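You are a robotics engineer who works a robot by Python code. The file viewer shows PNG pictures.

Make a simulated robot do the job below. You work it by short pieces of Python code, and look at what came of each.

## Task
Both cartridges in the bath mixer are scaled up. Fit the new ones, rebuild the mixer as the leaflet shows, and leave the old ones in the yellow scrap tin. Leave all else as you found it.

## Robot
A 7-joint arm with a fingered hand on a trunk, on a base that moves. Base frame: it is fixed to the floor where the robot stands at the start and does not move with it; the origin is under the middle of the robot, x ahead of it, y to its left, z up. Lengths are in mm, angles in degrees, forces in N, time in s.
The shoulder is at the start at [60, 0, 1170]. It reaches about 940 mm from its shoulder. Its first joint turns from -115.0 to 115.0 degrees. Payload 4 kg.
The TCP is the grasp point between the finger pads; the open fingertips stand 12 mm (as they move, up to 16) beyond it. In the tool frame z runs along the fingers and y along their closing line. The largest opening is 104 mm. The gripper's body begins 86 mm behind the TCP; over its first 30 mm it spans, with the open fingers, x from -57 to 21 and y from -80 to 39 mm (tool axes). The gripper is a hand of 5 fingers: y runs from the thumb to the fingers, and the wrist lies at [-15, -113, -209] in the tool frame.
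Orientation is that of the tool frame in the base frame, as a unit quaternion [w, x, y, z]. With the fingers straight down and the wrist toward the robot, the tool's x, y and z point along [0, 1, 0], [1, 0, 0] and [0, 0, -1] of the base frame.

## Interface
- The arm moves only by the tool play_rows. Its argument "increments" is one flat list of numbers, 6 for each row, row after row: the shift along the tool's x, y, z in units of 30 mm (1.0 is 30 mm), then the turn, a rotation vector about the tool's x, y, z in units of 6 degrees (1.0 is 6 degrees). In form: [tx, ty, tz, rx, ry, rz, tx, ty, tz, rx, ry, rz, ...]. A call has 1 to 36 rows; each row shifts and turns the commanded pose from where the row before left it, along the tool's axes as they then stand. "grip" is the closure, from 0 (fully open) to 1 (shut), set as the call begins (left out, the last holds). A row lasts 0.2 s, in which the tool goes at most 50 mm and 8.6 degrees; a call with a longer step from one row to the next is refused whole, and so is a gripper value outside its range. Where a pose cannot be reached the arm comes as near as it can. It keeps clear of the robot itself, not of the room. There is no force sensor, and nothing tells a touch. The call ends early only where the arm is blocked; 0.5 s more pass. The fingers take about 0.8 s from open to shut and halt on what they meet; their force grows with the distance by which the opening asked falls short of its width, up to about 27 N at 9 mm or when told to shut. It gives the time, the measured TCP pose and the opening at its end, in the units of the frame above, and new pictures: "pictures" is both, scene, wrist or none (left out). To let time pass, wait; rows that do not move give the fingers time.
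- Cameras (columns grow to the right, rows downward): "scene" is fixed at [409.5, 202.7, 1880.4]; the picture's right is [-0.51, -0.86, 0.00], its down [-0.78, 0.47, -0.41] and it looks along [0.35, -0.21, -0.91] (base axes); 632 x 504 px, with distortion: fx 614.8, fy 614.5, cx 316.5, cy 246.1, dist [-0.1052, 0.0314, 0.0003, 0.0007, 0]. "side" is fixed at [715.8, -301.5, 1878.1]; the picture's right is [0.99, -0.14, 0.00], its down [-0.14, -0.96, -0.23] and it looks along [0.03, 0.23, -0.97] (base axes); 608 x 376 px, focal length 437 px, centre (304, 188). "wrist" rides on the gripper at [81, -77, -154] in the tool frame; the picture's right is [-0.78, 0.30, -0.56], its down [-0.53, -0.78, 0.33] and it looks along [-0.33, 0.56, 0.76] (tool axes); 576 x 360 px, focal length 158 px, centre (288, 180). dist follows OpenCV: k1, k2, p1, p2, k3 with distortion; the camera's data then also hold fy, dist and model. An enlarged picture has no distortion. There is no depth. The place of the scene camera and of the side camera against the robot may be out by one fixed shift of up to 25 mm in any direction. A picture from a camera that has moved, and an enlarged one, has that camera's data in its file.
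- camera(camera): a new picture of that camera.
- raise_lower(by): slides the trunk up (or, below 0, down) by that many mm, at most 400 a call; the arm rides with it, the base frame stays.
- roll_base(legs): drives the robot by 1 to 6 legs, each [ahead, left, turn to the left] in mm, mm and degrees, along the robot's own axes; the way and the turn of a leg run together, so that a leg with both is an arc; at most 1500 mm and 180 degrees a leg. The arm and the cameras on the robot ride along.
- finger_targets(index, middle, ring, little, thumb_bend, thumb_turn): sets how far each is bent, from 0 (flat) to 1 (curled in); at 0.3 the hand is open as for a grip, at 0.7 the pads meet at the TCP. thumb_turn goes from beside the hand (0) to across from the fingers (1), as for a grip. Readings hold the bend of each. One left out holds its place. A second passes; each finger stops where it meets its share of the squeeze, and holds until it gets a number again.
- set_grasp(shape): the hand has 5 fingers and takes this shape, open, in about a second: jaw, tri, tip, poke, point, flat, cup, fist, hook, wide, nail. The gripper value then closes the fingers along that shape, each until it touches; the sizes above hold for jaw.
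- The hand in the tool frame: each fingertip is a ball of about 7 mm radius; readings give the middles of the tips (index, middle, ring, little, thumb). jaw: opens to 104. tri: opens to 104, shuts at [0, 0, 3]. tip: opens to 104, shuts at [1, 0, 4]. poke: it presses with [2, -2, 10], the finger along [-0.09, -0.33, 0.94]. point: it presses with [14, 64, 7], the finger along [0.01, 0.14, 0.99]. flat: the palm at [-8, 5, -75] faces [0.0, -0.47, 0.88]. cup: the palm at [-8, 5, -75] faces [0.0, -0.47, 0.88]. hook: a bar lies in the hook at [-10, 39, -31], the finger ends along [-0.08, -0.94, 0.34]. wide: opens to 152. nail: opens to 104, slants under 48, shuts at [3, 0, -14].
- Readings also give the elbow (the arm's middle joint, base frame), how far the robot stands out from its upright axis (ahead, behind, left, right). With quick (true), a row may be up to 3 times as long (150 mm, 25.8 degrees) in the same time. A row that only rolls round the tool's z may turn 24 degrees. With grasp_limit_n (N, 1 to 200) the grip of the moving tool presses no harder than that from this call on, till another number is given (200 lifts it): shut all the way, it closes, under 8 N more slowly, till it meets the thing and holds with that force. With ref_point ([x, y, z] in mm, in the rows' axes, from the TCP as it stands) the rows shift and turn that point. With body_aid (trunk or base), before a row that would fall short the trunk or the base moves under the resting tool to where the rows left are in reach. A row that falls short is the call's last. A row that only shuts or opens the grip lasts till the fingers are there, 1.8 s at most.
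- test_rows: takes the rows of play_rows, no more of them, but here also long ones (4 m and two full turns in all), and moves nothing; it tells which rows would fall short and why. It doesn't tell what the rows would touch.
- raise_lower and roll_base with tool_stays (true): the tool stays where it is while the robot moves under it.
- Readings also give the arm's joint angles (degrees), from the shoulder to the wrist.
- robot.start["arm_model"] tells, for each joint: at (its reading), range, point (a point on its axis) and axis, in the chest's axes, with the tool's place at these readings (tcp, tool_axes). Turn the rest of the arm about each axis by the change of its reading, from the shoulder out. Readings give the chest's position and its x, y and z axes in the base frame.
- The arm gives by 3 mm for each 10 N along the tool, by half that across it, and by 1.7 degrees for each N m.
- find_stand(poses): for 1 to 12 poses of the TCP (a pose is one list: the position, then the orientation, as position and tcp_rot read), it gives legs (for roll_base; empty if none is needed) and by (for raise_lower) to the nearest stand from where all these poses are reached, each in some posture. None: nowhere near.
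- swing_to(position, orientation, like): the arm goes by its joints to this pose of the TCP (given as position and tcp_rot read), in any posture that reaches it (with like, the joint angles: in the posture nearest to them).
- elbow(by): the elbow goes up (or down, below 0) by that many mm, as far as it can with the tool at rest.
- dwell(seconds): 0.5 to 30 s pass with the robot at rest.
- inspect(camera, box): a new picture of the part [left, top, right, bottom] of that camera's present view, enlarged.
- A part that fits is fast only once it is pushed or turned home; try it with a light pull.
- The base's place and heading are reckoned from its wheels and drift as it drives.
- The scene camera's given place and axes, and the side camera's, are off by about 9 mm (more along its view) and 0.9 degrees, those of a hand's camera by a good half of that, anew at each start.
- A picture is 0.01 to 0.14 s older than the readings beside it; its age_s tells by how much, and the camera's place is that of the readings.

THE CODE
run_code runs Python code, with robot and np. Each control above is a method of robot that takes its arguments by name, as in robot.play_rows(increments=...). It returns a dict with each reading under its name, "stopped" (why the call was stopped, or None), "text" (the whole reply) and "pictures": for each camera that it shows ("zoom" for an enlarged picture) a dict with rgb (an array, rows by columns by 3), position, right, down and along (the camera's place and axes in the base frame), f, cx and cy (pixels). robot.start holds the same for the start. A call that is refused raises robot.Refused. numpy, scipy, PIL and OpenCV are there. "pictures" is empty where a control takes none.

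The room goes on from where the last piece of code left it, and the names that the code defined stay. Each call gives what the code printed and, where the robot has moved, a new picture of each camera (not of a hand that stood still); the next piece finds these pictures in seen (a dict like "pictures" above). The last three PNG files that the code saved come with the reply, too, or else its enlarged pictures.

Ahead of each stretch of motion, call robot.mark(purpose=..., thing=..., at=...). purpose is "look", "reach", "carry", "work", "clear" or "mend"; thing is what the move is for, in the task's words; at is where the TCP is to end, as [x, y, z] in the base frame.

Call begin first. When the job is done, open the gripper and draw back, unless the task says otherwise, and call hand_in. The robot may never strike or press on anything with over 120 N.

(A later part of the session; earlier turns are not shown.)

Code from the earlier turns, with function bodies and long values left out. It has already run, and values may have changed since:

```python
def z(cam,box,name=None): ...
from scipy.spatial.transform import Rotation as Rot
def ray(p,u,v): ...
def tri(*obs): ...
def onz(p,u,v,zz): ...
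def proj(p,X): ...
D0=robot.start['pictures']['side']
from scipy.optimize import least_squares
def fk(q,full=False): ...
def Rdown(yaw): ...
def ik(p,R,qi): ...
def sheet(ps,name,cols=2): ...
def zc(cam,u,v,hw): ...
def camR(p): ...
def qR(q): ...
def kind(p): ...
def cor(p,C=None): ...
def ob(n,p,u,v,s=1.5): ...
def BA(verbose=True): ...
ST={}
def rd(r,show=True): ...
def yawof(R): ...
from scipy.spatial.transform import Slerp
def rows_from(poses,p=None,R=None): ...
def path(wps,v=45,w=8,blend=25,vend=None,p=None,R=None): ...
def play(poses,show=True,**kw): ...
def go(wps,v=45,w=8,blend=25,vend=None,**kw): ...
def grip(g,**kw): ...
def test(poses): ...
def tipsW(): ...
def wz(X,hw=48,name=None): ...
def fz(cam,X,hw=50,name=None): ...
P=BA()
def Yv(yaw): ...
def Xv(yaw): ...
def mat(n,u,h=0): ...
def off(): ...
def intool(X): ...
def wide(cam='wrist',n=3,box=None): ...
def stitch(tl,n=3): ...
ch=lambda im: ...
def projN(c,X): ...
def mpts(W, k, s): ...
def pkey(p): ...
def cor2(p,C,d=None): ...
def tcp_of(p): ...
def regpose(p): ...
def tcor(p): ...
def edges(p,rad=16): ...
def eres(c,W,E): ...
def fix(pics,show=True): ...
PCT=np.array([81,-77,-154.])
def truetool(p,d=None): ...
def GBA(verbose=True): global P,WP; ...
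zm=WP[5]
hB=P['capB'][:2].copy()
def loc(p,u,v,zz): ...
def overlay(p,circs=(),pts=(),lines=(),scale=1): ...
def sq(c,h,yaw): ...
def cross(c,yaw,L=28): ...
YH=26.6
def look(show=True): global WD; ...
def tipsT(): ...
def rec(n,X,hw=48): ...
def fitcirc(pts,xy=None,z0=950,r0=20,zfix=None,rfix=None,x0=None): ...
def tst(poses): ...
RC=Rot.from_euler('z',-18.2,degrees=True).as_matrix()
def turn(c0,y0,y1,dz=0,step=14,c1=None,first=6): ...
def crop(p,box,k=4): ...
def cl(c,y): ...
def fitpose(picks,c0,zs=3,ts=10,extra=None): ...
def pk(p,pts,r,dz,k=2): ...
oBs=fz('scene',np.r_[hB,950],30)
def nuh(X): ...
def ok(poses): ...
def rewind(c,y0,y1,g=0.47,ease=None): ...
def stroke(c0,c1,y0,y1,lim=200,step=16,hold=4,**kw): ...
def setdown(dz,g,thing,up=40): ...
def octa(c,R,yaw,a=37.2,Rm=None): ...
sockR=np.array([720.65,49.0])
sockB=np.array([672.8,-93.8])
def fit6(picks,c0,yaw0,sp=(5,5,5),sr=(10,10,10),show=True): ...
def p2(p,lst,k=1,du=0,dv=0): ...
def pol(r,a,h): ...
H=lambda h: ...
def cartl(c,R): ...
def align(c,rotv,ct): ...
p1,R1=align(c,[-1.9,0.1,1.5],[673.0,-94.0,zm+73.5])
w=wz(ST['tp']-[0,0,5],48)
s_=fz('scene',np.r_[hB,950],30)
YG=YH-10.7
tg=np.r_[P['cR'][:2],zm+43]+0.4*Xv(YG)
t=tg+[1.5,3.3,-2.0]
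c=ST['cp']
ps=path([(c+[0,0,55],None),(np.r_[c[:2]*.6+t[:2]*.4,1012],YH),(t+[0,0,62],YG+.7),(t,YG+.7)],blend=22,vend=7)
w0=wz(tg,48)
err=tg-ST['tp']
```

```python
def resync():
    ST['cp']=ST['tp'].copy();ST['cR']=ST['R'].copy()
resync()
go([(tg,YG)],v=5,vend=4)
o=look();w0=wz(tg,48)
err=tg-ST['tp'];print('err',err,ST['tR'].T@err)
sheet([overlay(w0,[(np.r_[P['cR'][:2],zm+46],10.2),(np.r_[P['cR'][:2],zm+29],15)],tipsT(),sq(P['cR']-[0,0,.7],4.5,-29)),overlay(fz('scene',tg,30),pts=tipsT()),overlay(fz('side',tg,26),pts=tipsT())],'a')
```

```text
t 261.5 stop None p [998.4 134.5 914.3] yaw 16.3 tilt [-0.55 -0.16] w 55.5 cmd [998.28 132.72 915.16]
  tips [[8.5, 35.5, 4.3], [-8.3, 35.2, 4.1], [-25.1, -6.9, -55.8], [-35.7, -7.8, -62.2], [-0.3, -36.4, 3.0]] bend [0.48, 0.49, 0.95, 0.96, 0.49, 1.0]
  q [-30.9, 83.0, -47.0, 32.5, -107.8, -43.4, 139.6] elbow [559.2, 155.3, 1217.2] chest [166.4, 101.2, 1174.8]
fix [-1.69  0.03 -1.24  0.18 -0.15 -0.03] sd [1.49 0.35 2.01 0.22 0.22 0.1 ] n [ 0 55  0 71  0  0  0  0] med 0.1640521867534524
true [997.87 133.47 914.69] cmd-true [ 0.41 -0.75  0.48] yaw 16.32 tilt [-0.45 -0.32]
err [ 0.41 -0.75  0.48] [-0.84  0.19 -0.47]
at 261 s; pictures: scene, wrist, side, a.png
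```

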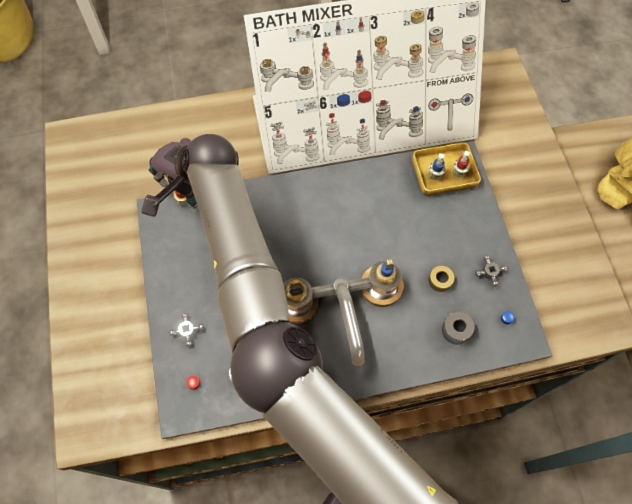

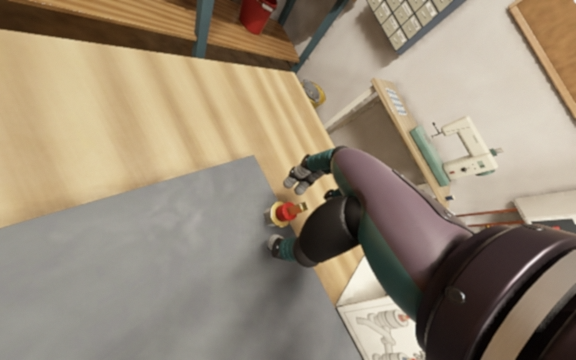

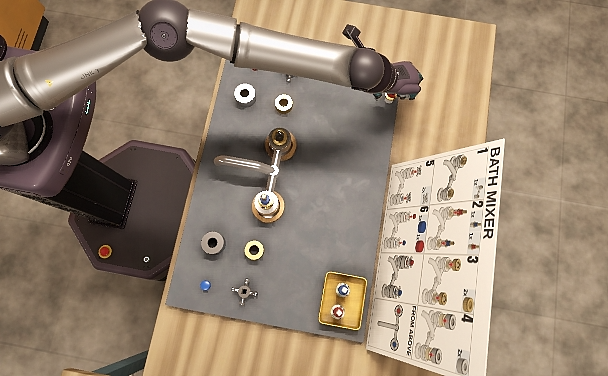

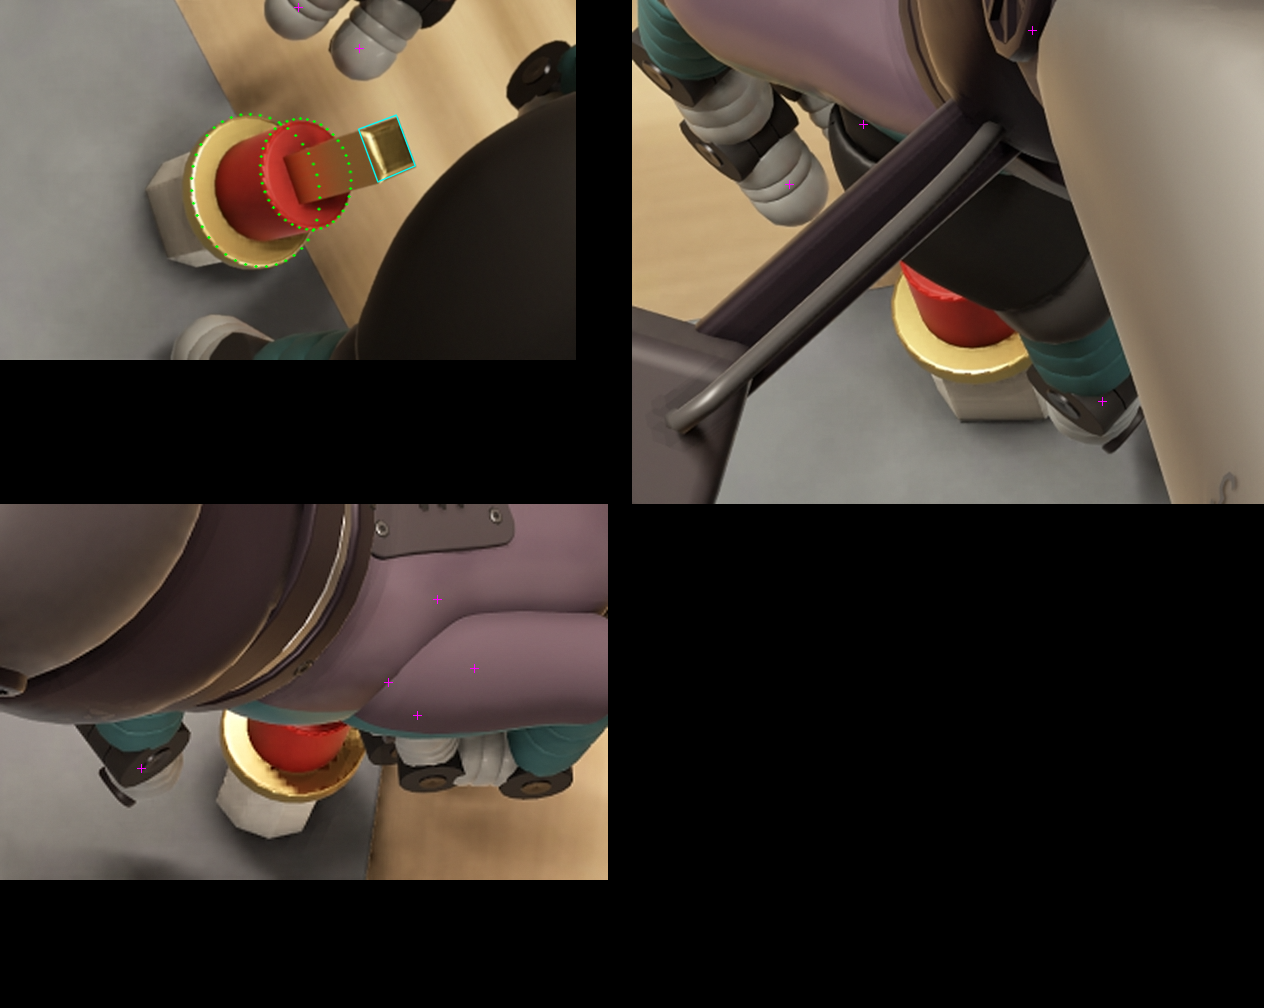

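```python
play([(ST['cp']+[0.1,-0.2,0],ST['cR'])]*6,grip=1.0,grasp_limit_n=15)
wg=wz(tg,48)
t=np.r_[sockR,zm+70.5+43+8]+[0.5,0,0.5]
robot.mark(purpose='carry',thing='new red cartridge',at=np.r_[sockR,zm+87].tolist())
c=ST['cp']
ps=path([(c+[-10,0,70],None),(t+[60,15,20],YH),(t+[0,0,16],YH),(t,YH)],blend=30,vend=7,v=40);ok(ps);play(ps)
o=look();w=wz(ST['tp']-[0,0,18],48);s_=fz('scene',ST['tp']-[0,0,20],36)
sheet([crop(w,(0,0,576,360),2)],'a',1);sheet([wg,s_],'b')
```

```text
t 264.8 stop None p [998.3 134.4 914.3] yaw 16.1 tilt [-0.48 -0.07] w 9.6 cmd [998.38 132.52 915.16]
  tips [[8.8, 7.1, 4.3], [-9.5, 13.4, 4.7], [-24.4, -5.8, -65.0], [-36.9, -6.1, -69.8], [-0.7, -14.7, 3.0]] bend [0.68, 0.66, 1.0, 1.0, 0.65, 1.0]
  q [-30.9, 83.0, -47.0, 32.5, -107.8, -43.4, 139.6] elbow [559.2, 155.3, 1217.2] chest [166.4, 101.1, 1174.8]
t 268.1 stop None p [722.2  52.5 994.6] yaw 26.4 tilt [-0.22 -0.13] w 0.1 cmd [721.15  49.   994.16]
  tips [[8.7, 1.8, 2.6], [-9.0, 3.0, 3.3], [-25.1, -6.0, -63.1], [-36.0, -8.1, -69.1], [0.5, -3.2, 2.2]] bend [0.71, 0.71, 1.0, 1.0, 0.71, 1.0]
  q [-36.2, 38.8, -39.4, 107.2, -92.8, -42.9, 74.3] elbow [428.2, 146.0, 1445.9] chest [165.1, 101.3, 1174.5]
fix [-0.84  0.27 -0.79  0.09  0.01  0.  ] sd [0.16 0.33 0.19 0.06 0.04 0.02] n [ 77  42   0 160   3   9  23  10] med 0.10324453441414826
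true [720.15  50.91 994.95] cmd-true [ 1.   -1.91 -0.78] yaw 26.64 tilt [-0.31 -0.19]
at 268 s; pictures: scene, wrist, side, a.png, b.png
```

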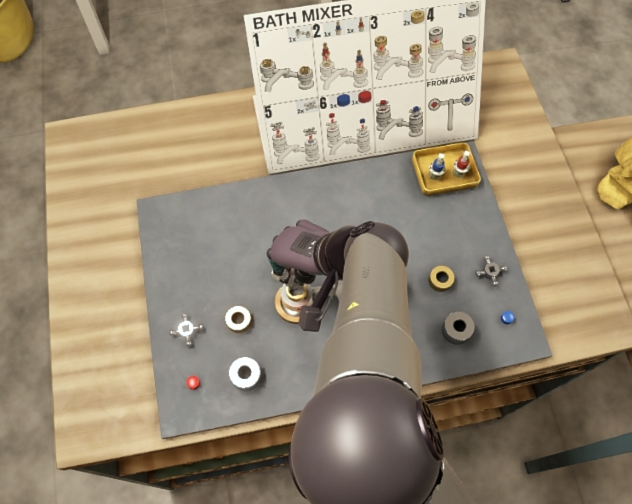

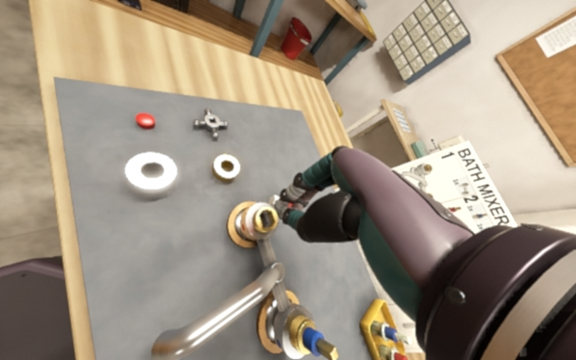

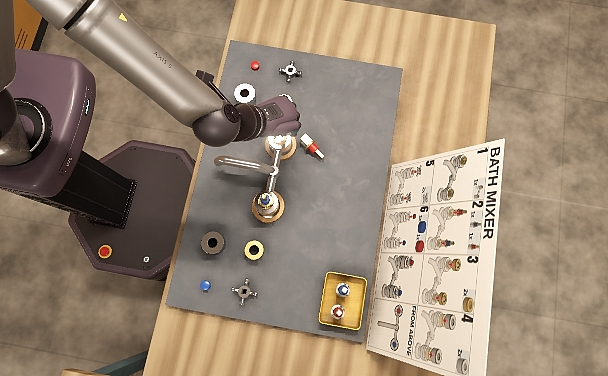

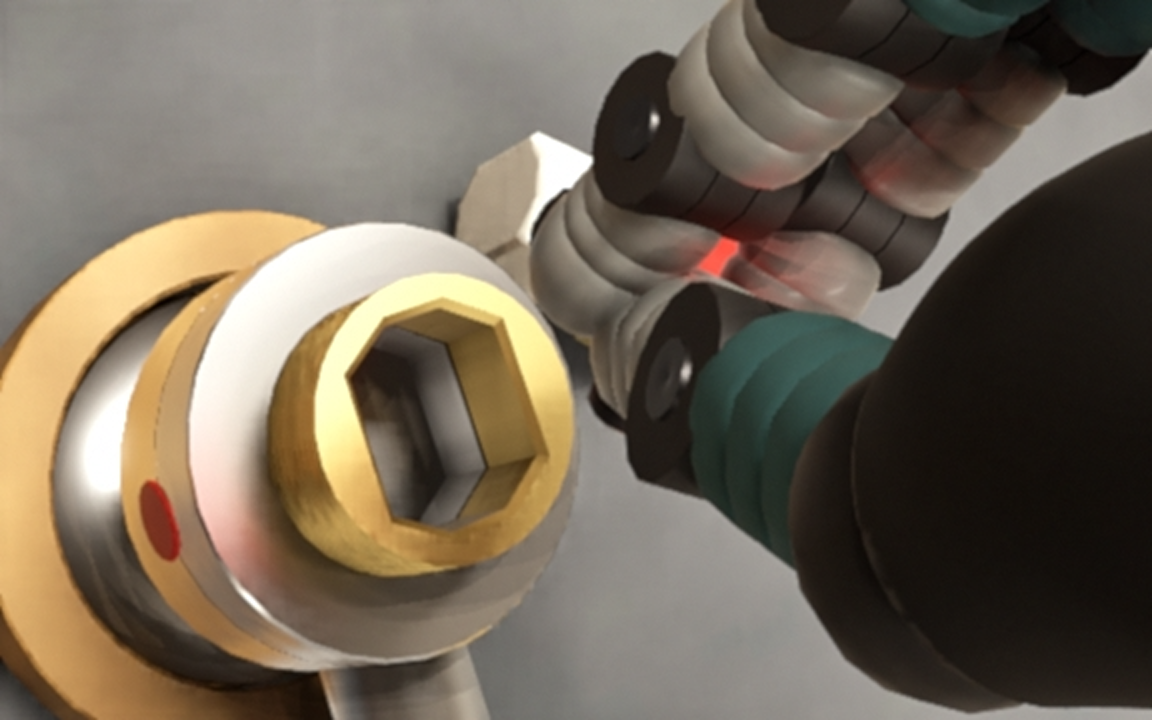

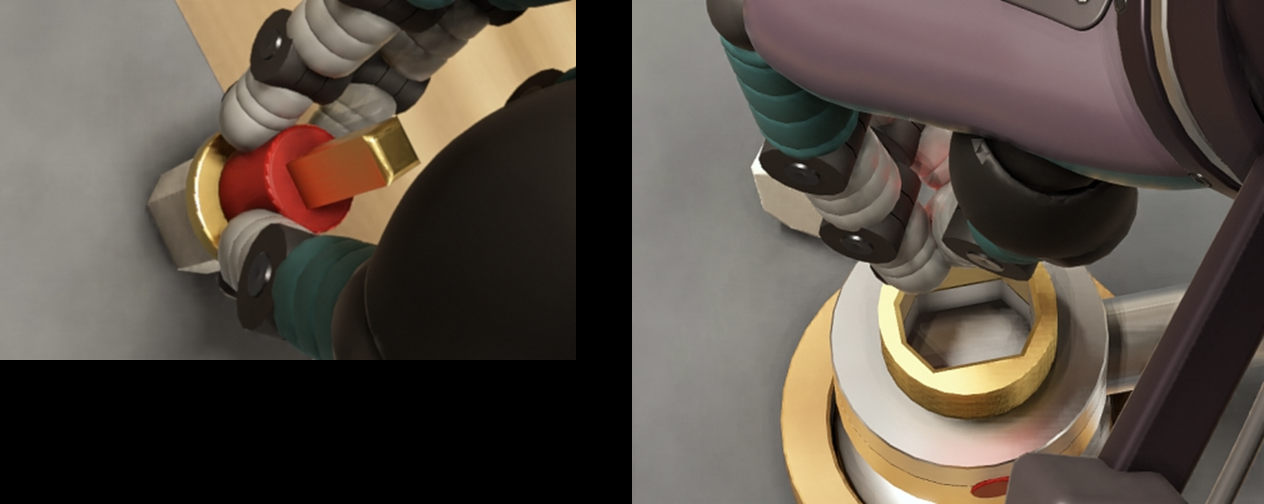

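```python
Xg=onz(cor(D0),313,147,zm+14);print(Xg,nuh(Xg))
fd=fz('side',Xg,26);fs=fz('scene',Xg,36)
sheet([crop(fd,(0,0,608,376),2)],'a',1);sheet([fs,fz('scene',np.r_[hB,950],30)],'b')
```

```text
[794.95  31.53 886.16] [76.03  6.86 14.  ]
at 268 s; pictures: a.png, b.png
```

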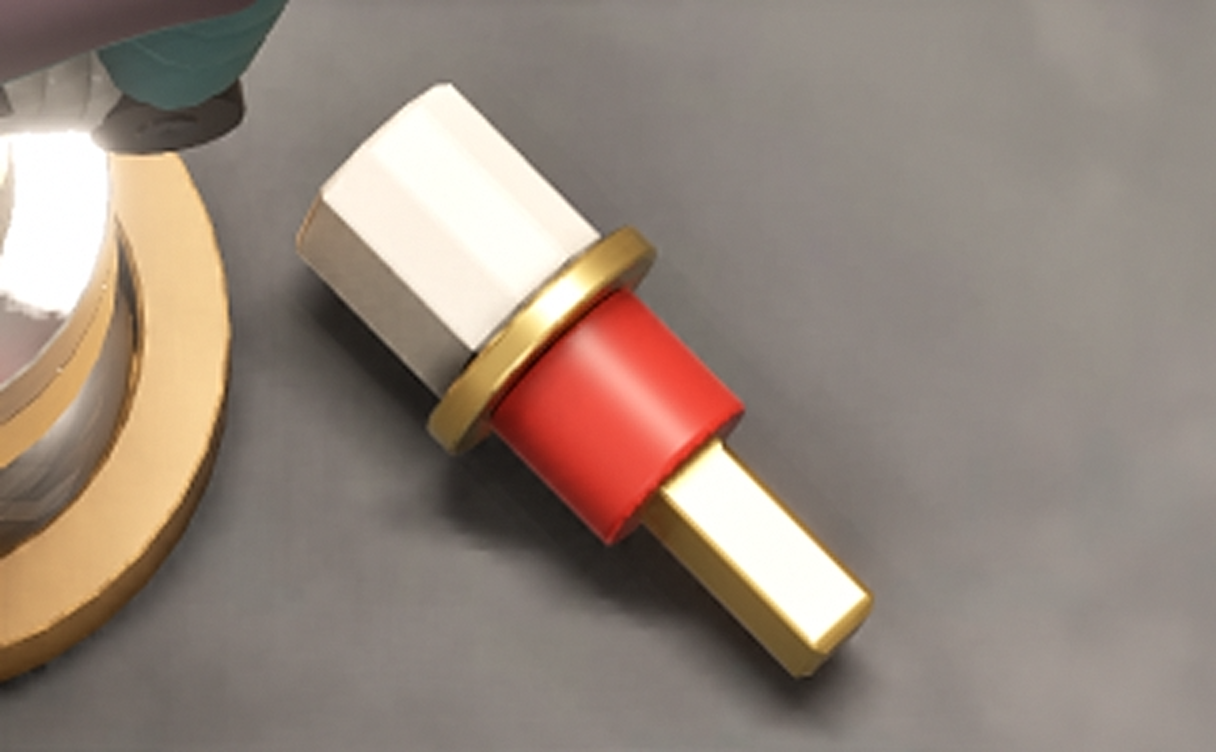

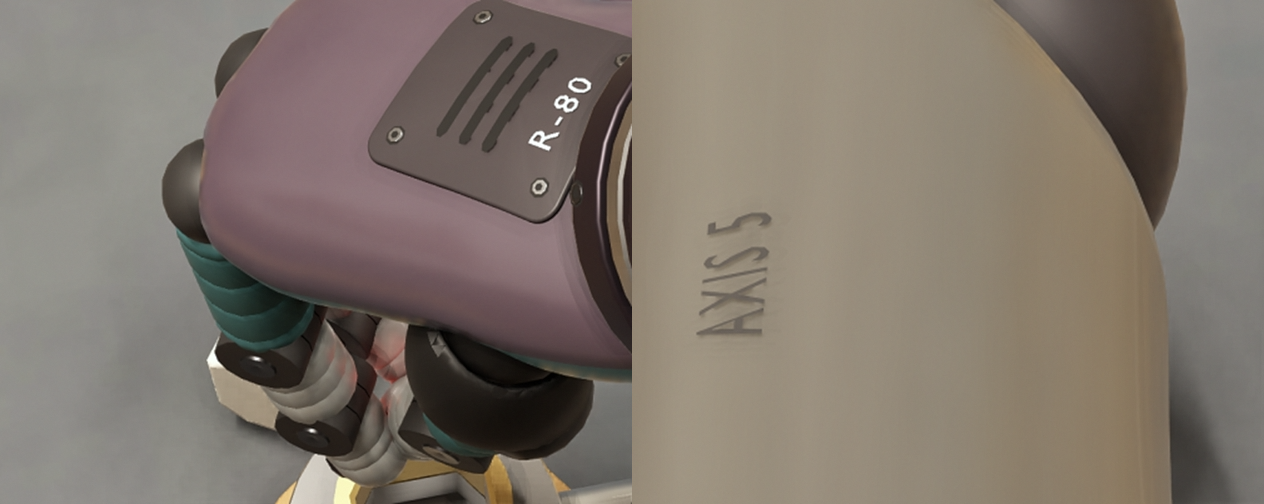

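```python
def fit6R(picks,c0,R0,sp=(5,5,5),sr=(10,10,10),extra=None):
    cs=[tcor(p) for p,_,_,_ in picks]
    def un(x): return x[:3],Rot.from_rotvec(np.radians(x[3:])).as_matrix()@R0
    def f(x):
        c,R=un(x)
        return np.r_[np.concatenate([(proj(cc,c+R@np.array(m))-[u+.5,v+.5])/1.2 for cc,(p,u,v,m) in zip(cs,picks)]),(x[:3]-c0)/sp,x[3:]/sr,extra(c,R) if extra else []]
    s=least_squares(f,np.r_[c0,0,0,0]);c,R=un(s.x);sd=np.sqrt(np.diag(np.linalg.inv(s.jac.T@s.jac)))
    print('origin',c,'h %.1f'%(c[2]-zm),'rot',s.x[3:],'sd',sd,'\n res',np.round(s.fun[:2*len(picks)]*1.2,1));return c,R
d=Yv(-54.5);R0=np.array([np.cross([0,0,1],d),[0,0,1],d]).T
pf=p2(fd,[((872,597),(4.5,4.5,69.4)),((818,651),(-4.5,4.5,69.4)),((800,678),(-4.5,-4.5,69.4)),((722,440),(4.5,4.5,46)),((664,489),(-4.5,4.5,46)),((321,192),pol(11.8,140,0)),((297,245),pol(11.8,220,0)),((447,82),pol(11.8,40,0))],2)
def rest(c,R):
    ax=R[:,2];fl=(c+R@H(26.3))[2]-15*np.sqrt(1-ax[2]**2)-zm
    ft=min((c+R@pol(11.8,a,0))[2] for a in (220,253.3,286.7,320))-zm
    return [fl/.2,ft/.2]
cL,RL=fit6R(pf,Xg-30*d,R0,sp=(20,20,20),sr=(20,20,20),extra=rest)
print(RL,'axis heading',np.degrees(np.arctan2(RL[1,2],RL[0,2])),'elev',np.degrees(np.arcsin(RL[2,2])),'roll',np.degrees(np.arcsin(RL[2,0])))
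for h in (0,27,38,46,58,70): X=cL+RL@H(h);print(h,X,nuh(X))
sheet([overlay(p,[(cL+RL@H(46),10.2,RL),(cL+RL@H(29),15,RL)],lines=cartl(cL,RL)) for p in (fd,fs,w)],'a')
```

```text
origin [774.95  58.22 885.14] h 13.0 rot [-7.6   7.65 -1.1 ] sd [0.15 0.14 0.17 0.72 0.93 0.22] 
 res [ 1.5 -1.9 -2.9 -3.5 -0.6  2.  -1.7 -2.4 -4.2 -1.9  1.1 -2.   5.2  6.1
  1.8  3.9]
[[ 0.81  0.13  0.57]
 [ 0.55  0.13 -0.82]
 [-0.18  0.98  0.03]] axis heading -55.430677485825164 elev 1.8382665231889552 roll -10.626795078376025
0 [774.95  58.22 885.14] [48.63 25.88 12.98]
27 [790.26  36.   886.01] [70.17  9.62 13.84]
38 [796.5   26.95 886.36] [78.95  3.   14.2 ]
46 [801.04  20.36 886.62] [85.33 -1.81 14.45]
58 [807.84  10.48 887.  ] [94.91 -9.04 14.84]
70 [814.65   0.61 887.39] [104.48 -16.26  15.22]
at 268 s; pictures: a.png
```

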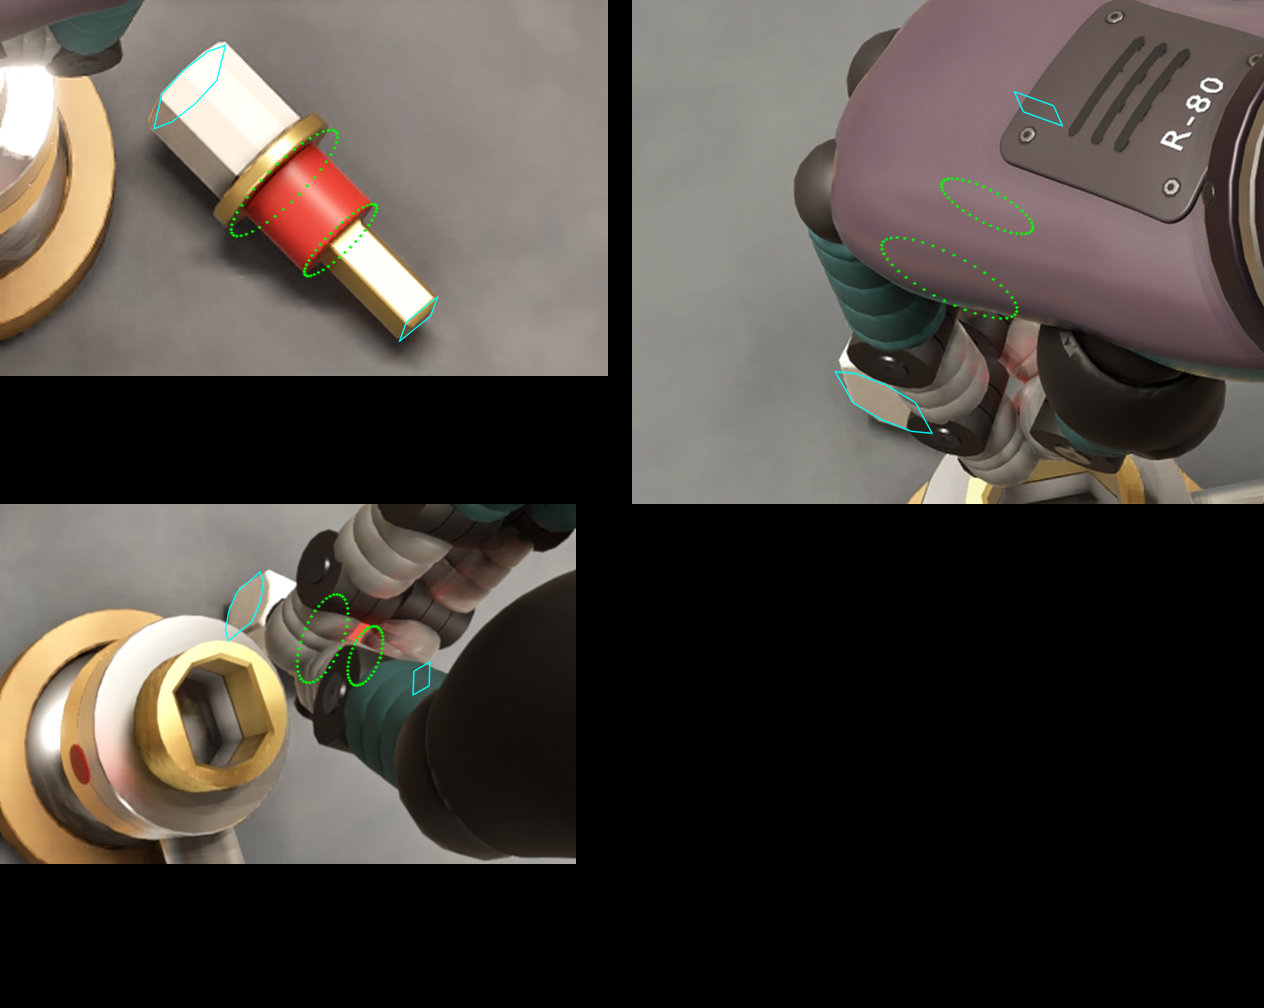

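```python
fw=wz(cL,16);fs2=fz('scene',cL,14);fd2=fz('side',cL+RL@H(8),12);fd3=fz('side',cL+RL@H(60),12)
sheet([fw,fs2,fd2,fd3],'a')
```

```text
at 268 s; pictures: a.png
```

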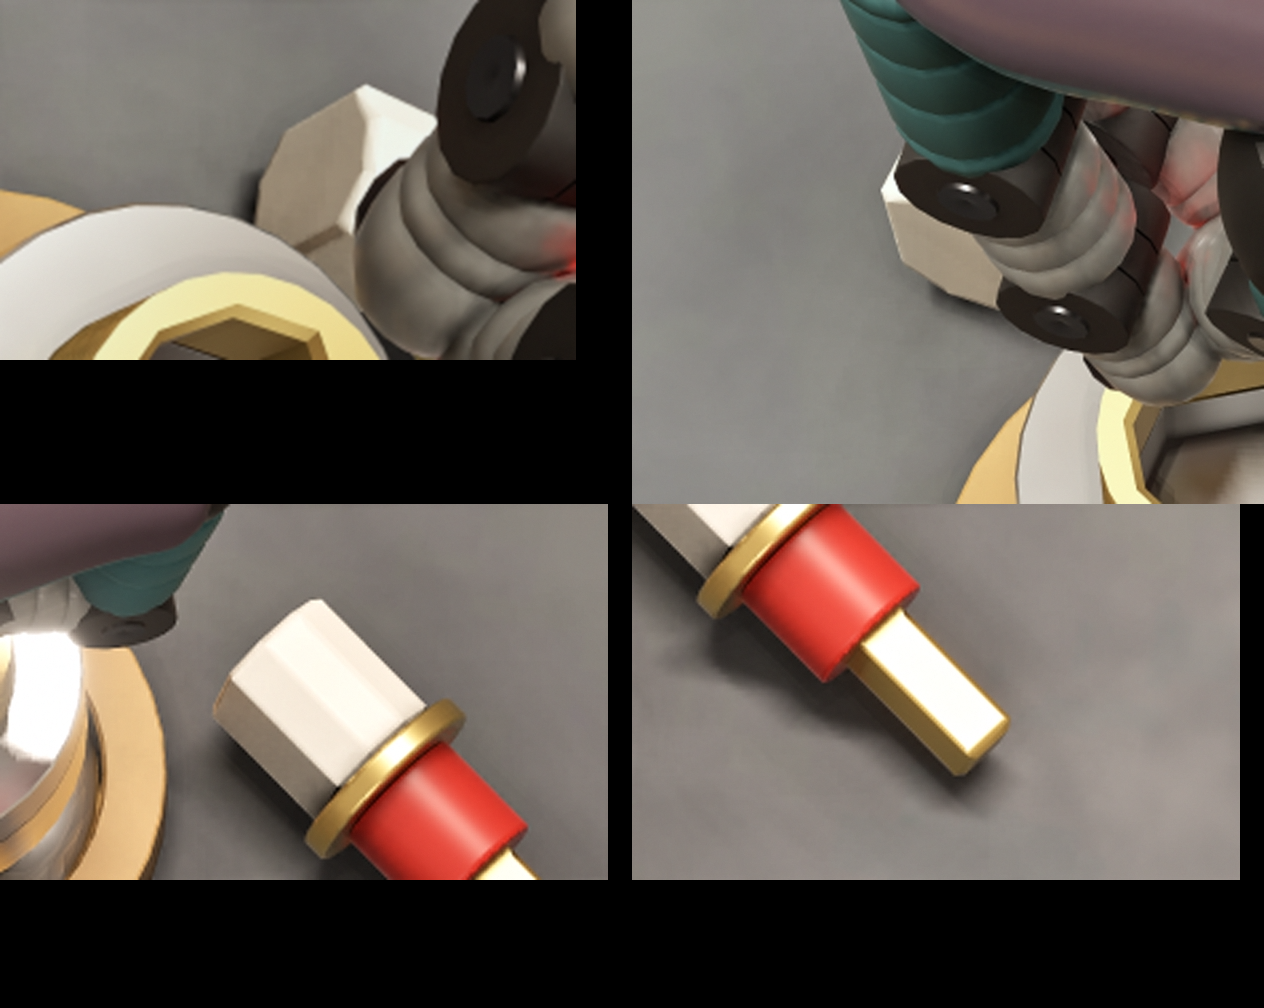

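```python
pf2=pf+p2(fw,[((365,86),pol(11.8,40,0.3)),((287,128),pol(11.8,320,0.3)),((260,178),pol(11.8,286.7,0.3)),((330,236),pol(11.8,140,0.3))],2.0/2)+p2(fs2,[((881,190),pol(11.8,40,0.3)),((901,258),pol(11.8,320,0.3)),((945,291),pol(11.8,286.7,0.3))],1,632)
def rest(c,R):
    ax=R[:,2];return [((c+R@H(27.5))[2]-15*np.sqrt(1-ax[2]**2)-zm)/.3]
cL,RL=fit6R(pf2,Xg-30*d,R0,sp=(20,20,20),sr=(20,20,20),extra=rest)
print(RL,'axis heading',np.degrees(np.arctan2(RL[1,2],RL[0,2])),'elev',np.degrees(np.arcsin(RL[2,2])),'roll',np.degrees(np.arcsin(RL[2,0])))
for h in (0,27,38,46,58,70): X=cL+RL@H(h);print(h,X,nuh(X))
sheet([overlay(p,[(cL+RL@H(46),10.2,RL),(cL+RL@H(29),15,RL)],lines=cartl(cL,RL)) for p in (fd,fs2,fw)],'a')
```

```text
origin [774.2   58.17 888.79] h 16.6 rot [0.73 7.22 0.8 ] sd [0.08 0.05 0.17 0.31 0.31 0.15] 
 res [ 2.5  0.3 -1.1  1.4  0.6  0.9 -1.8 -1.9 -3.6  1.4 -1.4  0.4  1.9 -1.
 -2.   0.2 -4.   3.3  0.7  0.2  2.6  1.4  7.  -4.3  2.3  6.  -4.2 -0.3
 -1.4 -2.1]
[[ 0.8   0.13  0.59]
 [ 0.59 -0.01 -0.81]
 [-0.09  0.99 -0.08]] axis heading -53.923025679278624 elev -4.818606657137283 roll -5.410781478581218
0 [774.2   58.17 888.79] [47.93 25.59 16.62]
27 [790.04  36.42 886.52] [69.83  9.96 14.35]
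38 [796.49  27.57 885.59] [78.75  3.59 13.43]
46 [801.19  21.12 884.92] [85.24 -1.04 12.76]
58 [808.23  11.46 883.91] [94.97 -7.99 11.75]
70 [815.27   1.79 882.91] [104.7  -14.94  10.74]
at 268 s; pictures: a.png
```

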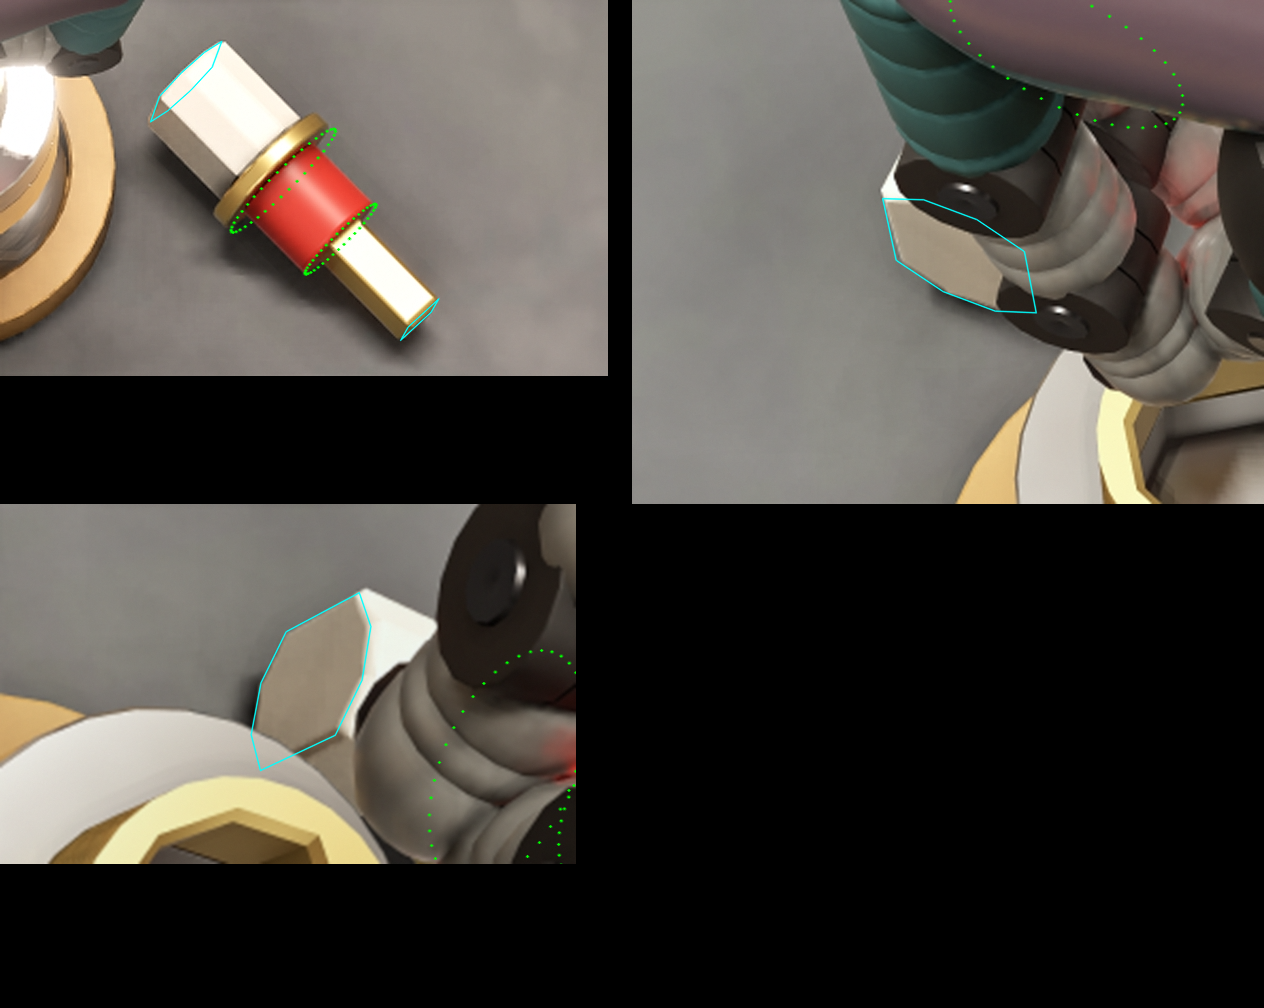

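```python
def T3(*o): 
    X,e=tri(*[(tcor(p),u+.5,v+.5) for p,u,v in o]);return X,X[2]-zm,np.round(e,2)
print('40deg',T3((fw,365,86),(fs2,881-632,190),(fd,447/2,82/2)))
print('140deg',T3((fw,331,236),(fd,321/2,192/2)))
print('320deg',T3((fw,287,128),(fs2,901-632,258)))
hd=-54.0;d=Yv(hd);G=np.array([796.5,27.5,zm+14])
def Rpick(a):
    # wrist leans over the stem by a degrees, index side down
    R=Rdown(hd-90) # tool x along d
    return R@Rot.from_euler('y',-a,degrees=True).as_matrix()
def Rpick2(a):
    R=Rdown(hd+90) # tool x along -d, little-finger side down
    return R@Rot.from_euler('y',a,degrees=True).as_matrix()
for nm,Rp in(('A',Rpick(45)),('B',Rpick2(40))):
    print(nm,'tool axes\n',Rp.T,'wrist',G+Rp@[-15,-113,-209],'cam',G+Rp@PCT,'little knuckle',G+Rp@[-58,30,-40])
    ax=np.cross(d,[0,0,1]);Rup=Rot.from_rotvec(ax*np.pi/2).as_matrix();assert (Rup@d)[2]>.99
    for fl in(0,180):
        Rz=Rot.from_euler('z',-18.3-(hd+90)+fl,degrees=True).as_matrix();Rf=Rz@Rup@Rp;Gf=np.r_[sockR,zm+84]
        print('  flip',fl,'y heading',yawof(Rf),'wrist',Gf+Rf@[-15,-113,-209])
        print('   ',robot.find_stand(poses=[list(G)+list(np.roll(Rot.from_matrix(Rp).as_quat(),1)),list(Gf)+list(np.roll(Rot.from_matrix(Rf).as_quat(),1))])['text'].replace('\n',' '))
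```

```text
40deg (array([782.92,  63.2 , 896.08]), np.float64(23.919839782596682), array([0.09, 0.17, 0.13]))
140deg (array([768.01,  52.69, 896.27]), np.float64(24.10556472058056), array([0.42, 0.42]))
320deg (array([779.82,  63.37, 881.75]), np.float64(9.586893939820243), array([0.21, 0.21]))
A tool axes
 [[ 0.42 -0.57 -0.71]
 [-0.81 -0.59  0.  ]
 [-0.42  0.57 -0.71]] wrist [ 968.55  -17.06 1044.56] cam [956.47 -61.67 937.78] little knuckle [764.75  20.16 955.46]
  flip 0 y heading 161.70000000000002 wrist [ 877.67  163.9  1093.34]
    legs: None by: None
  flip 180 y heading -18.3 wrist [ 563.63  -65.9  1093.34]
    legs: None by: None
B tool axes
 [[-0.45  0.62  0.64]
 [ 0.81  0.59  0.  ]
 [-0.38  0.52 -0.77]] wrist [ 790.8  -156.9  1036.63] cam [ 755.92  -47.64 1056.2 ] little knuckle [862.   -11.61 879.52]
  flip 0 y heading -18.299999999999994 wrist [ 660.61  227.33 1102.  ]
    legs: [] by: -100.0
  flip 180 y heading 161.70000000000002 wrist [ 780.69 -129.33 1102.  ]
    legs: [] by: -100.0
at 268 s; pictures: scene, wrist, side
```

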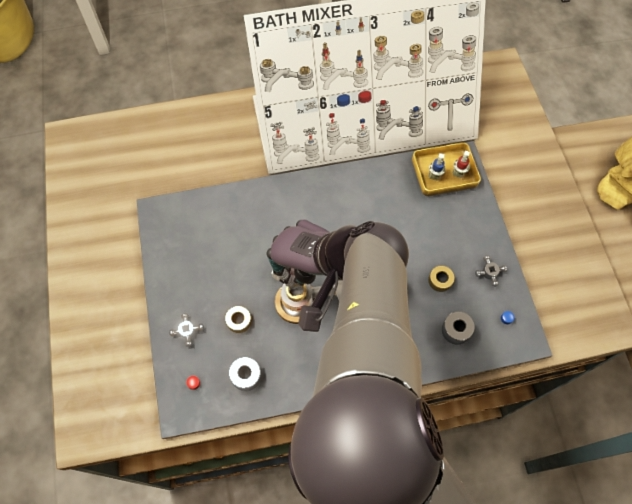

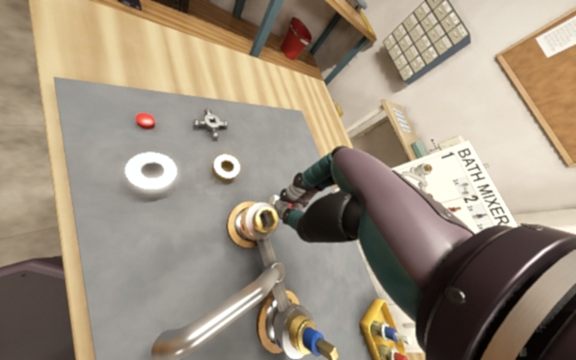

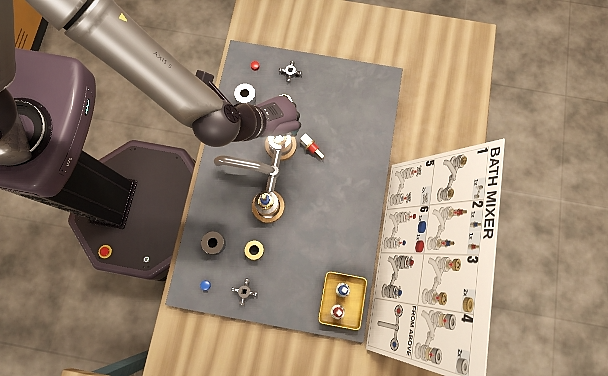

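```python
A=33
Gc=cL+RL@H(36.5);Gc[2]=zm+13.3
Rp=Rpick2(A);Tp=Gc-3.5*Rp[:,2]
dL=np.array([np.cos(np.radians(4))*d[0],np.cos(np.radians(4))*d[1],-np.sin(np.radians(4))])
ax=np.cross(d,[0,0,1]);Rup=Rot.from_rotvec(ax*np.radians(94)).as_matrix();print(Rup@dL)
Rf=Rot.from_euler('z',-18.3-(hd+90),degrees=True).as_matrix()@Rup@Rp
Tf=np.r_[sockR,zm+70.5+36.5+8]-3.5*Rf[:,2]
print(Tp,Tf,Rf.T,'cam',Tf+Rf@PCT,'wrist',Tf+Rf@[-15,-113,-209])
pre=Tp-55*Rp[:,2]
def sub(ps,k): return ps[k-1::k]+([ps[-1]] if len(ps)%k else [])
a1=path([(pre+[0,0,50],Rp),(pre,Rp),(Tp,Rp)],blend=20)
a2=path([(Tp+[0,0,60],Rp),(Tf+[45,-10,25],Slerp([0,1],Rot.from_matrix([Rp,Rf]))(.7).as_matrix()),(Tf+[0,0,15],Rf),(Tf-[0,0,36],Rf)],p=Tp,R=Rp)
print(len(a1),len(a2))
print(robot.test_rows(increments=rows_from(a1+sub(a2,2)))['text'])
for dz in (0,-100):
    q=np.array(ST['r']['joint angles']);CH=np.array(ST['r']['chest position'])+[0,0,dz]
    for i,(p_,R_) in enumerate(a1+a2):
        q,e=ik(RC.T@(p_-CH),RC.T@R_,q)
        if i%6==0 or i in(len(a1)-1,len(a1)+len(a2)-1): print(dz,i,np.round(q),round(e,1),np.round(fk(q,True)[2][3]@RC.T+CH))
```

```text
[-0.  0.  1.]
[796.73  27.23 888.4 ] [721.61  51.91 988.86] [[ 0.15  0.46 -0.87]
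 [ 0.95 -0.31  0.  ]
 [-0.27 -0.83 -0.48]] cam [703.13 241.25 992.68] wrist [ 669.44  254.03 1103.31]
8 18
would fall short: row 17 (row 17: the arm would meet the robot's body; short by 37.0 mm and 0.0 degrees; another posture of the arm reaches the last pose; with body_aid the robot looks for a place from which the rows are in reach)
fingertips at the last pose, as now bent (base frame): [[723.0, 55.0, 943.0], [722.0, 47.0, 959.0], [729.0, 97.0, 1005.0], [727.0, 98.0, 1017.0], [718.0, 53.0, 952.0]]
0 0 [-30.  45. -39.  98. -98. -53.  81.] 0.0 [ 461.  131. 1424.]
0 6 [ -10.   75.  -30.   56. -100.  -81.  100.] 0.0 [ 555.   30. 1264.]
0 7 [-10.  76. -29.  58. -99. -79.  98.] 0.0 [ 557.   34. 1261.]
0 12 [ -27.   57.  -40.   80. -104.  -62.  101.] 0.0 [ 510.  125. 1367.]
0 18 [ -68.   64.  -71.   95. -121.  -34.  136.] 0.0 [ 423.  322. 1328.]
0 24 [ -86.  111.  -95.   91. -125.  -53.  172.] 0.0 [ 346.  384. 1050.]
0 25 [ -86.  115.  -97.   91. -121.  -55.  172.] 0.0 [ 343.  375. 1029.]
-100 0 [ -35.   35.  -47.   95. -109.  -60.   95.] 0.0 [ 414.  141. 1360.]
-100 6 [ -12.   65.  -33.   59. -102.  -86.  105.] 0.0 [ 536.   45. 1222.]
-100 7 [ -13.   65.  -33.   62. -102.  -85.  103.] 0.0 [ 537.   50. 1221.]
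-100 12 [ -30.   49.  -46.   77. -111.  -69.  110.] 0.0 [ 478.  133. 1307.]
-100 18 [ -70.   56.  -78.   90. -133.  -44.  141.] 0.0 [ 397.  309. 1273.]
-100 24 [ -86.   92.  -93.   93. -144.  -48.  172.] 0.0 [ 354.  405. 1066.]
-100 25 [ -86.   94.  -93.   93. -142.  -49.  172.] 0.0 [ 353.  404. 1050.]
at 268 s; pictures: scene, wrist, side
```

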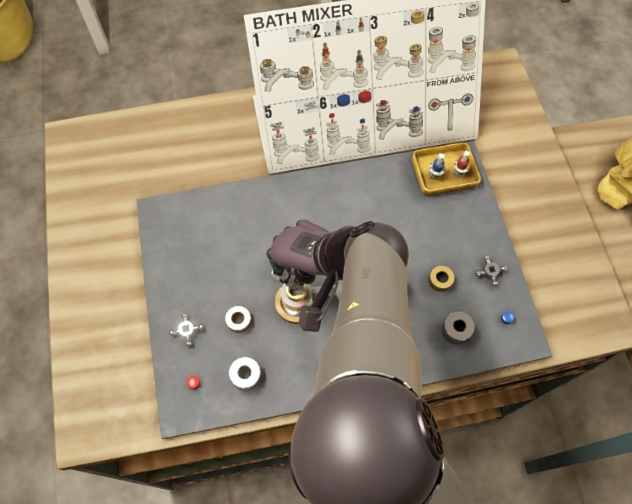

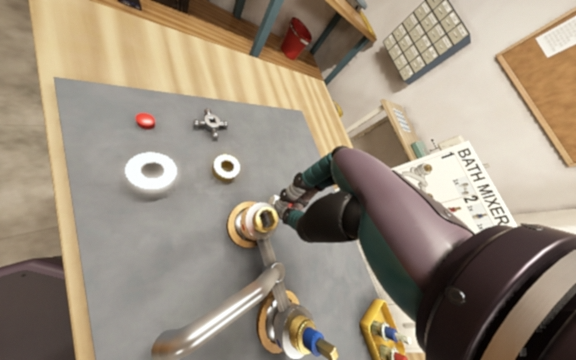

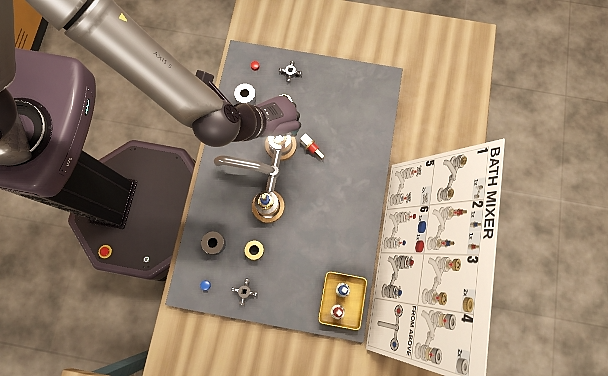

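```python
CH=np.array(ST['r']['chest position']);qn=np.array(ST['r']['joint angles'])
def ikw(p_,R_,q): return ik(RC.T@(p_-CH),RC.T@R_,q)
def fkw(q):
    a,b,pts=fk(q,True);return RC@a+CH,RC@b,pts@RC.T+CH
HP=np.array([[0,0,12],[0,65,10],[0,-68,10],[-58,40,-40],[81,-77,-154],[100,-90,-150],[24,40,-40]])
up=np.array([745,45,1085.]);qu,e=ikw(up,ST['cR'],qn)
hi=Tp+[0,0,175]-20*Rp[:,2]
for like in ([-10,60,-30,60,80,75,-85],[10,55,10,65,40,65,-80],[30,60,40,65,10,65,-80]):
    q,e=ikw(hi,Rp,np.array(like,float));print('like',np.round(q),round(e,1))
    low=[]
    for s in np.linspace(0,1,11):
        a,b,pts=fkw(qu*(1-s)+q*s);X=HP@b.T+a;low.append((np.round(a).tolist(),int(X[:,2].min())))
    print(low)
    for i,(p_,R_) in enumerate(path([(pre,Rp),(Tp,Rp)],p=hi,R=Rp)+a2):
        q,e=ikw(p_,R_,q)
        if i%5==0 or i>23: print('  ',i,np.round(q),round(e,1),np.round(fkw(q)[2][3]))
```

```text
like [-11.  58. -32.  57.  73.  90. -68.] 0.0
[([745.0, 45.0, 1085.0], 1072), ([826.0, -7.0, 1116.0], 1092), ([870.0, -76.0, 1146.0], 1115), ([877.0, -145.0, 1159.0], 1127), ([857.0, -197.0, 1148.0], 1121), ([824.0, -218.0, 1115.0], 1099), ([794.0, -204.0, 1074.0], 1057), ([778.0, -159.0, 1039.0], 1007), ([778.0, -97.0, 1025.0], 987), ([789.0, -33.0, 1039.0], 1008), ([803.0, 18.0, 1080.0], 1070)]
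   0 [-10.  60. -31.  57.  74.  89. -69.] 0.0 [ 521.   39. 1350.]
   5 [ -9.  75. -27.  56.  78.  80. -80.] 0.0 [ 554.   26. 1266.]
   10 [-20.  60. -34.  74.  75.  68. -80.] 0.0 [ 522.   90. 1352.]
   15 [-54.  53. -56.  93.  64.  36. -60.] 0.0 [ 449.  243. 1385.]
   20 [-82.  86. -84.  95.  47.  40. -17.] 0.0 [ 376.  394. 1200.]
   24 [-86. 104. -86.  91.  43.  47.   0.] 0.0 [ 349.  395. 1088.]
like [  8.  55.   9.  57.  42.  76. -59.] 0.0
[([745.0, 45.0, 1085.0], 1072), ([820.0, 13.0, 1102.0], 1080), ([871.0, -34.0, 1119.0], 1090), ([893.0, -86.0, 1123.0], 1093), ([890.0, -132.0, 1110.0], 1083), ([870.0, -157.0, 1080.0], 1062), ([843.0, -155.0, 1044.0], 1030), ([819.0, -126.0, 1015.0], 988), ([804.0, -77.0, 1007.0], 974), ([800.0, -23.0, 1029.0], 1000), ([803.0, 18.0, 1080.0], 1070)]
   0 [  9.  57.   9.  57.  42.  75. -61.] 0.0 [ 482.  -51. 1366.]
   5 [  9.  72.  10.  56.  43.  65. -72.] 0.0 [ 518.  -70. 1282.]
   10 [  3.  54.   6.  74.  42.  50. -67.] 0.0 [ 485.  -24. 1378.]
   15 [-36.  41. -27.  93.  24.  23. -34.] 0.0 [ 441.  150. 1438.]
   20 [-78.  71. -69.  95.  14.  32.   6.] 0.0 [ 386.  368. 1289.]
   24 [-83.  90. -72.  91.  14.  39.  20.] 0.0 [ 370.  398. 1178.]
like [ 21.  60.  37.  57.  17.  70. -49.] 0.0
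[([745.0, 45.0, 1085.0], 1072), ([815.0, 26.0, 1087.0], 1067), ([866.0, -4.0, 1089.0], 1063), ([895.0, -42.0, 1083.0], 1055), ([902.0, -77.0, 1065.0], 1040), ([891.0, -101.0, 1037.0], 1020), ([868.0, -103.0, 1007.0], 994), ([843.0, -83.0, 987.0], 963), ([823.0, -47.0, 988.0], 958), ([811.0, -8.0, 1019.0], 993), ([803.0, 18.0, 1080.0], 1070)]
   0 [ 21.  61.  37.  57.  17.  69. -50.] 0.0 [ 459. -114. 1342.]
   5 [ 20.  77.  35.  56.  15.  59. -60.] 0.0 [ 488. -130. 1255.]
   10 [ 18.  59.  32.  74.  13.  44. -52.] 0.0 [ 461.  -97. 1357.]
   15 [-23.  39.  -9.  93.  -5.  22. -12.] 0.0 [ 438.   98. 1449.]
   20 [-71.  59. -54.  95. -20.  32.  31.] 0.0 [ 401.  321. 1354.]
   24 [-76.  76. -56.  91. -19.  40.  43.] 0.0 [ 400.  370. 1258.]
at 268 s; pictures: none, as the robot has not moved
```

```python
robot.mark(purpose='mend',thing='new red cartridge',at=Tp.tolist())
go([(np.array([745,45,1085.]),None)],grip=0.5)
rd(robot.set_grasp(shape='tip'),False)
quat=lambda R:[float(x) for x in np.roll(Rot.from_matrix(R).as_quat(),1)]
r=rd(robot.swing_to(position=[float(x) for x in hi],orientation=quat(Rp),like=[8,55,9,57,42,76,-59]))
ST['cp'],ST['cR']=hi.copy(),Rp.copy()
print('rot err',np.degrees(Rot.from_matrix(ST['R']@Rp.T).as_rotvec()))
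a1=path([(pre,Rp),(Tp,Rp)],blend=20)
print(robot.test_rows(increments=rows_from(a1+a2))['text'])
look()
```

```text
t 269.5 stop None p [ 744.9   49.  1086. ] yaw 26.5 tilt [-0.16 -0.04] w 52.3 cmd [ 745.   45. 1085.]
  tips [[9.0, 33.2, 3.9], [-8.4, 33.1, 3.8], [-25.4, -7.6, -55.9], [-36.6, -7.7, -62.3], [0.4, -34.3, 2.9]] bend [0.5, 0.5, 0.95, 0.96, 0.5, 1.0]
  q [-40.6, 32.5, -46.5, 99.0, -109.4, -48.6, 93.4] elbow [393.8, 153.0, 1473.5] chest [165.1, 101.3, 1174.5]
Traceback (most recent call last):
  File "code86", line 6, in <module>
    r=rd(robot.swing_to(position=[float(x) for x in hi],orientation=quat(Rp),like=[8,55,9,57,42,76,-59]))
         ~~~~~~~~~~~~~~^^^^^^^^^^^^^^^^^^^^^^^^^^^^^^^^^^^^^^^^^^^^^^^^^^^^^^^^^^^^^^^^^^^^^^^^^^^^^^^^^
Refused: it found no way there; nothing moved
at 271 s; pictures: scene, wrist, side
```

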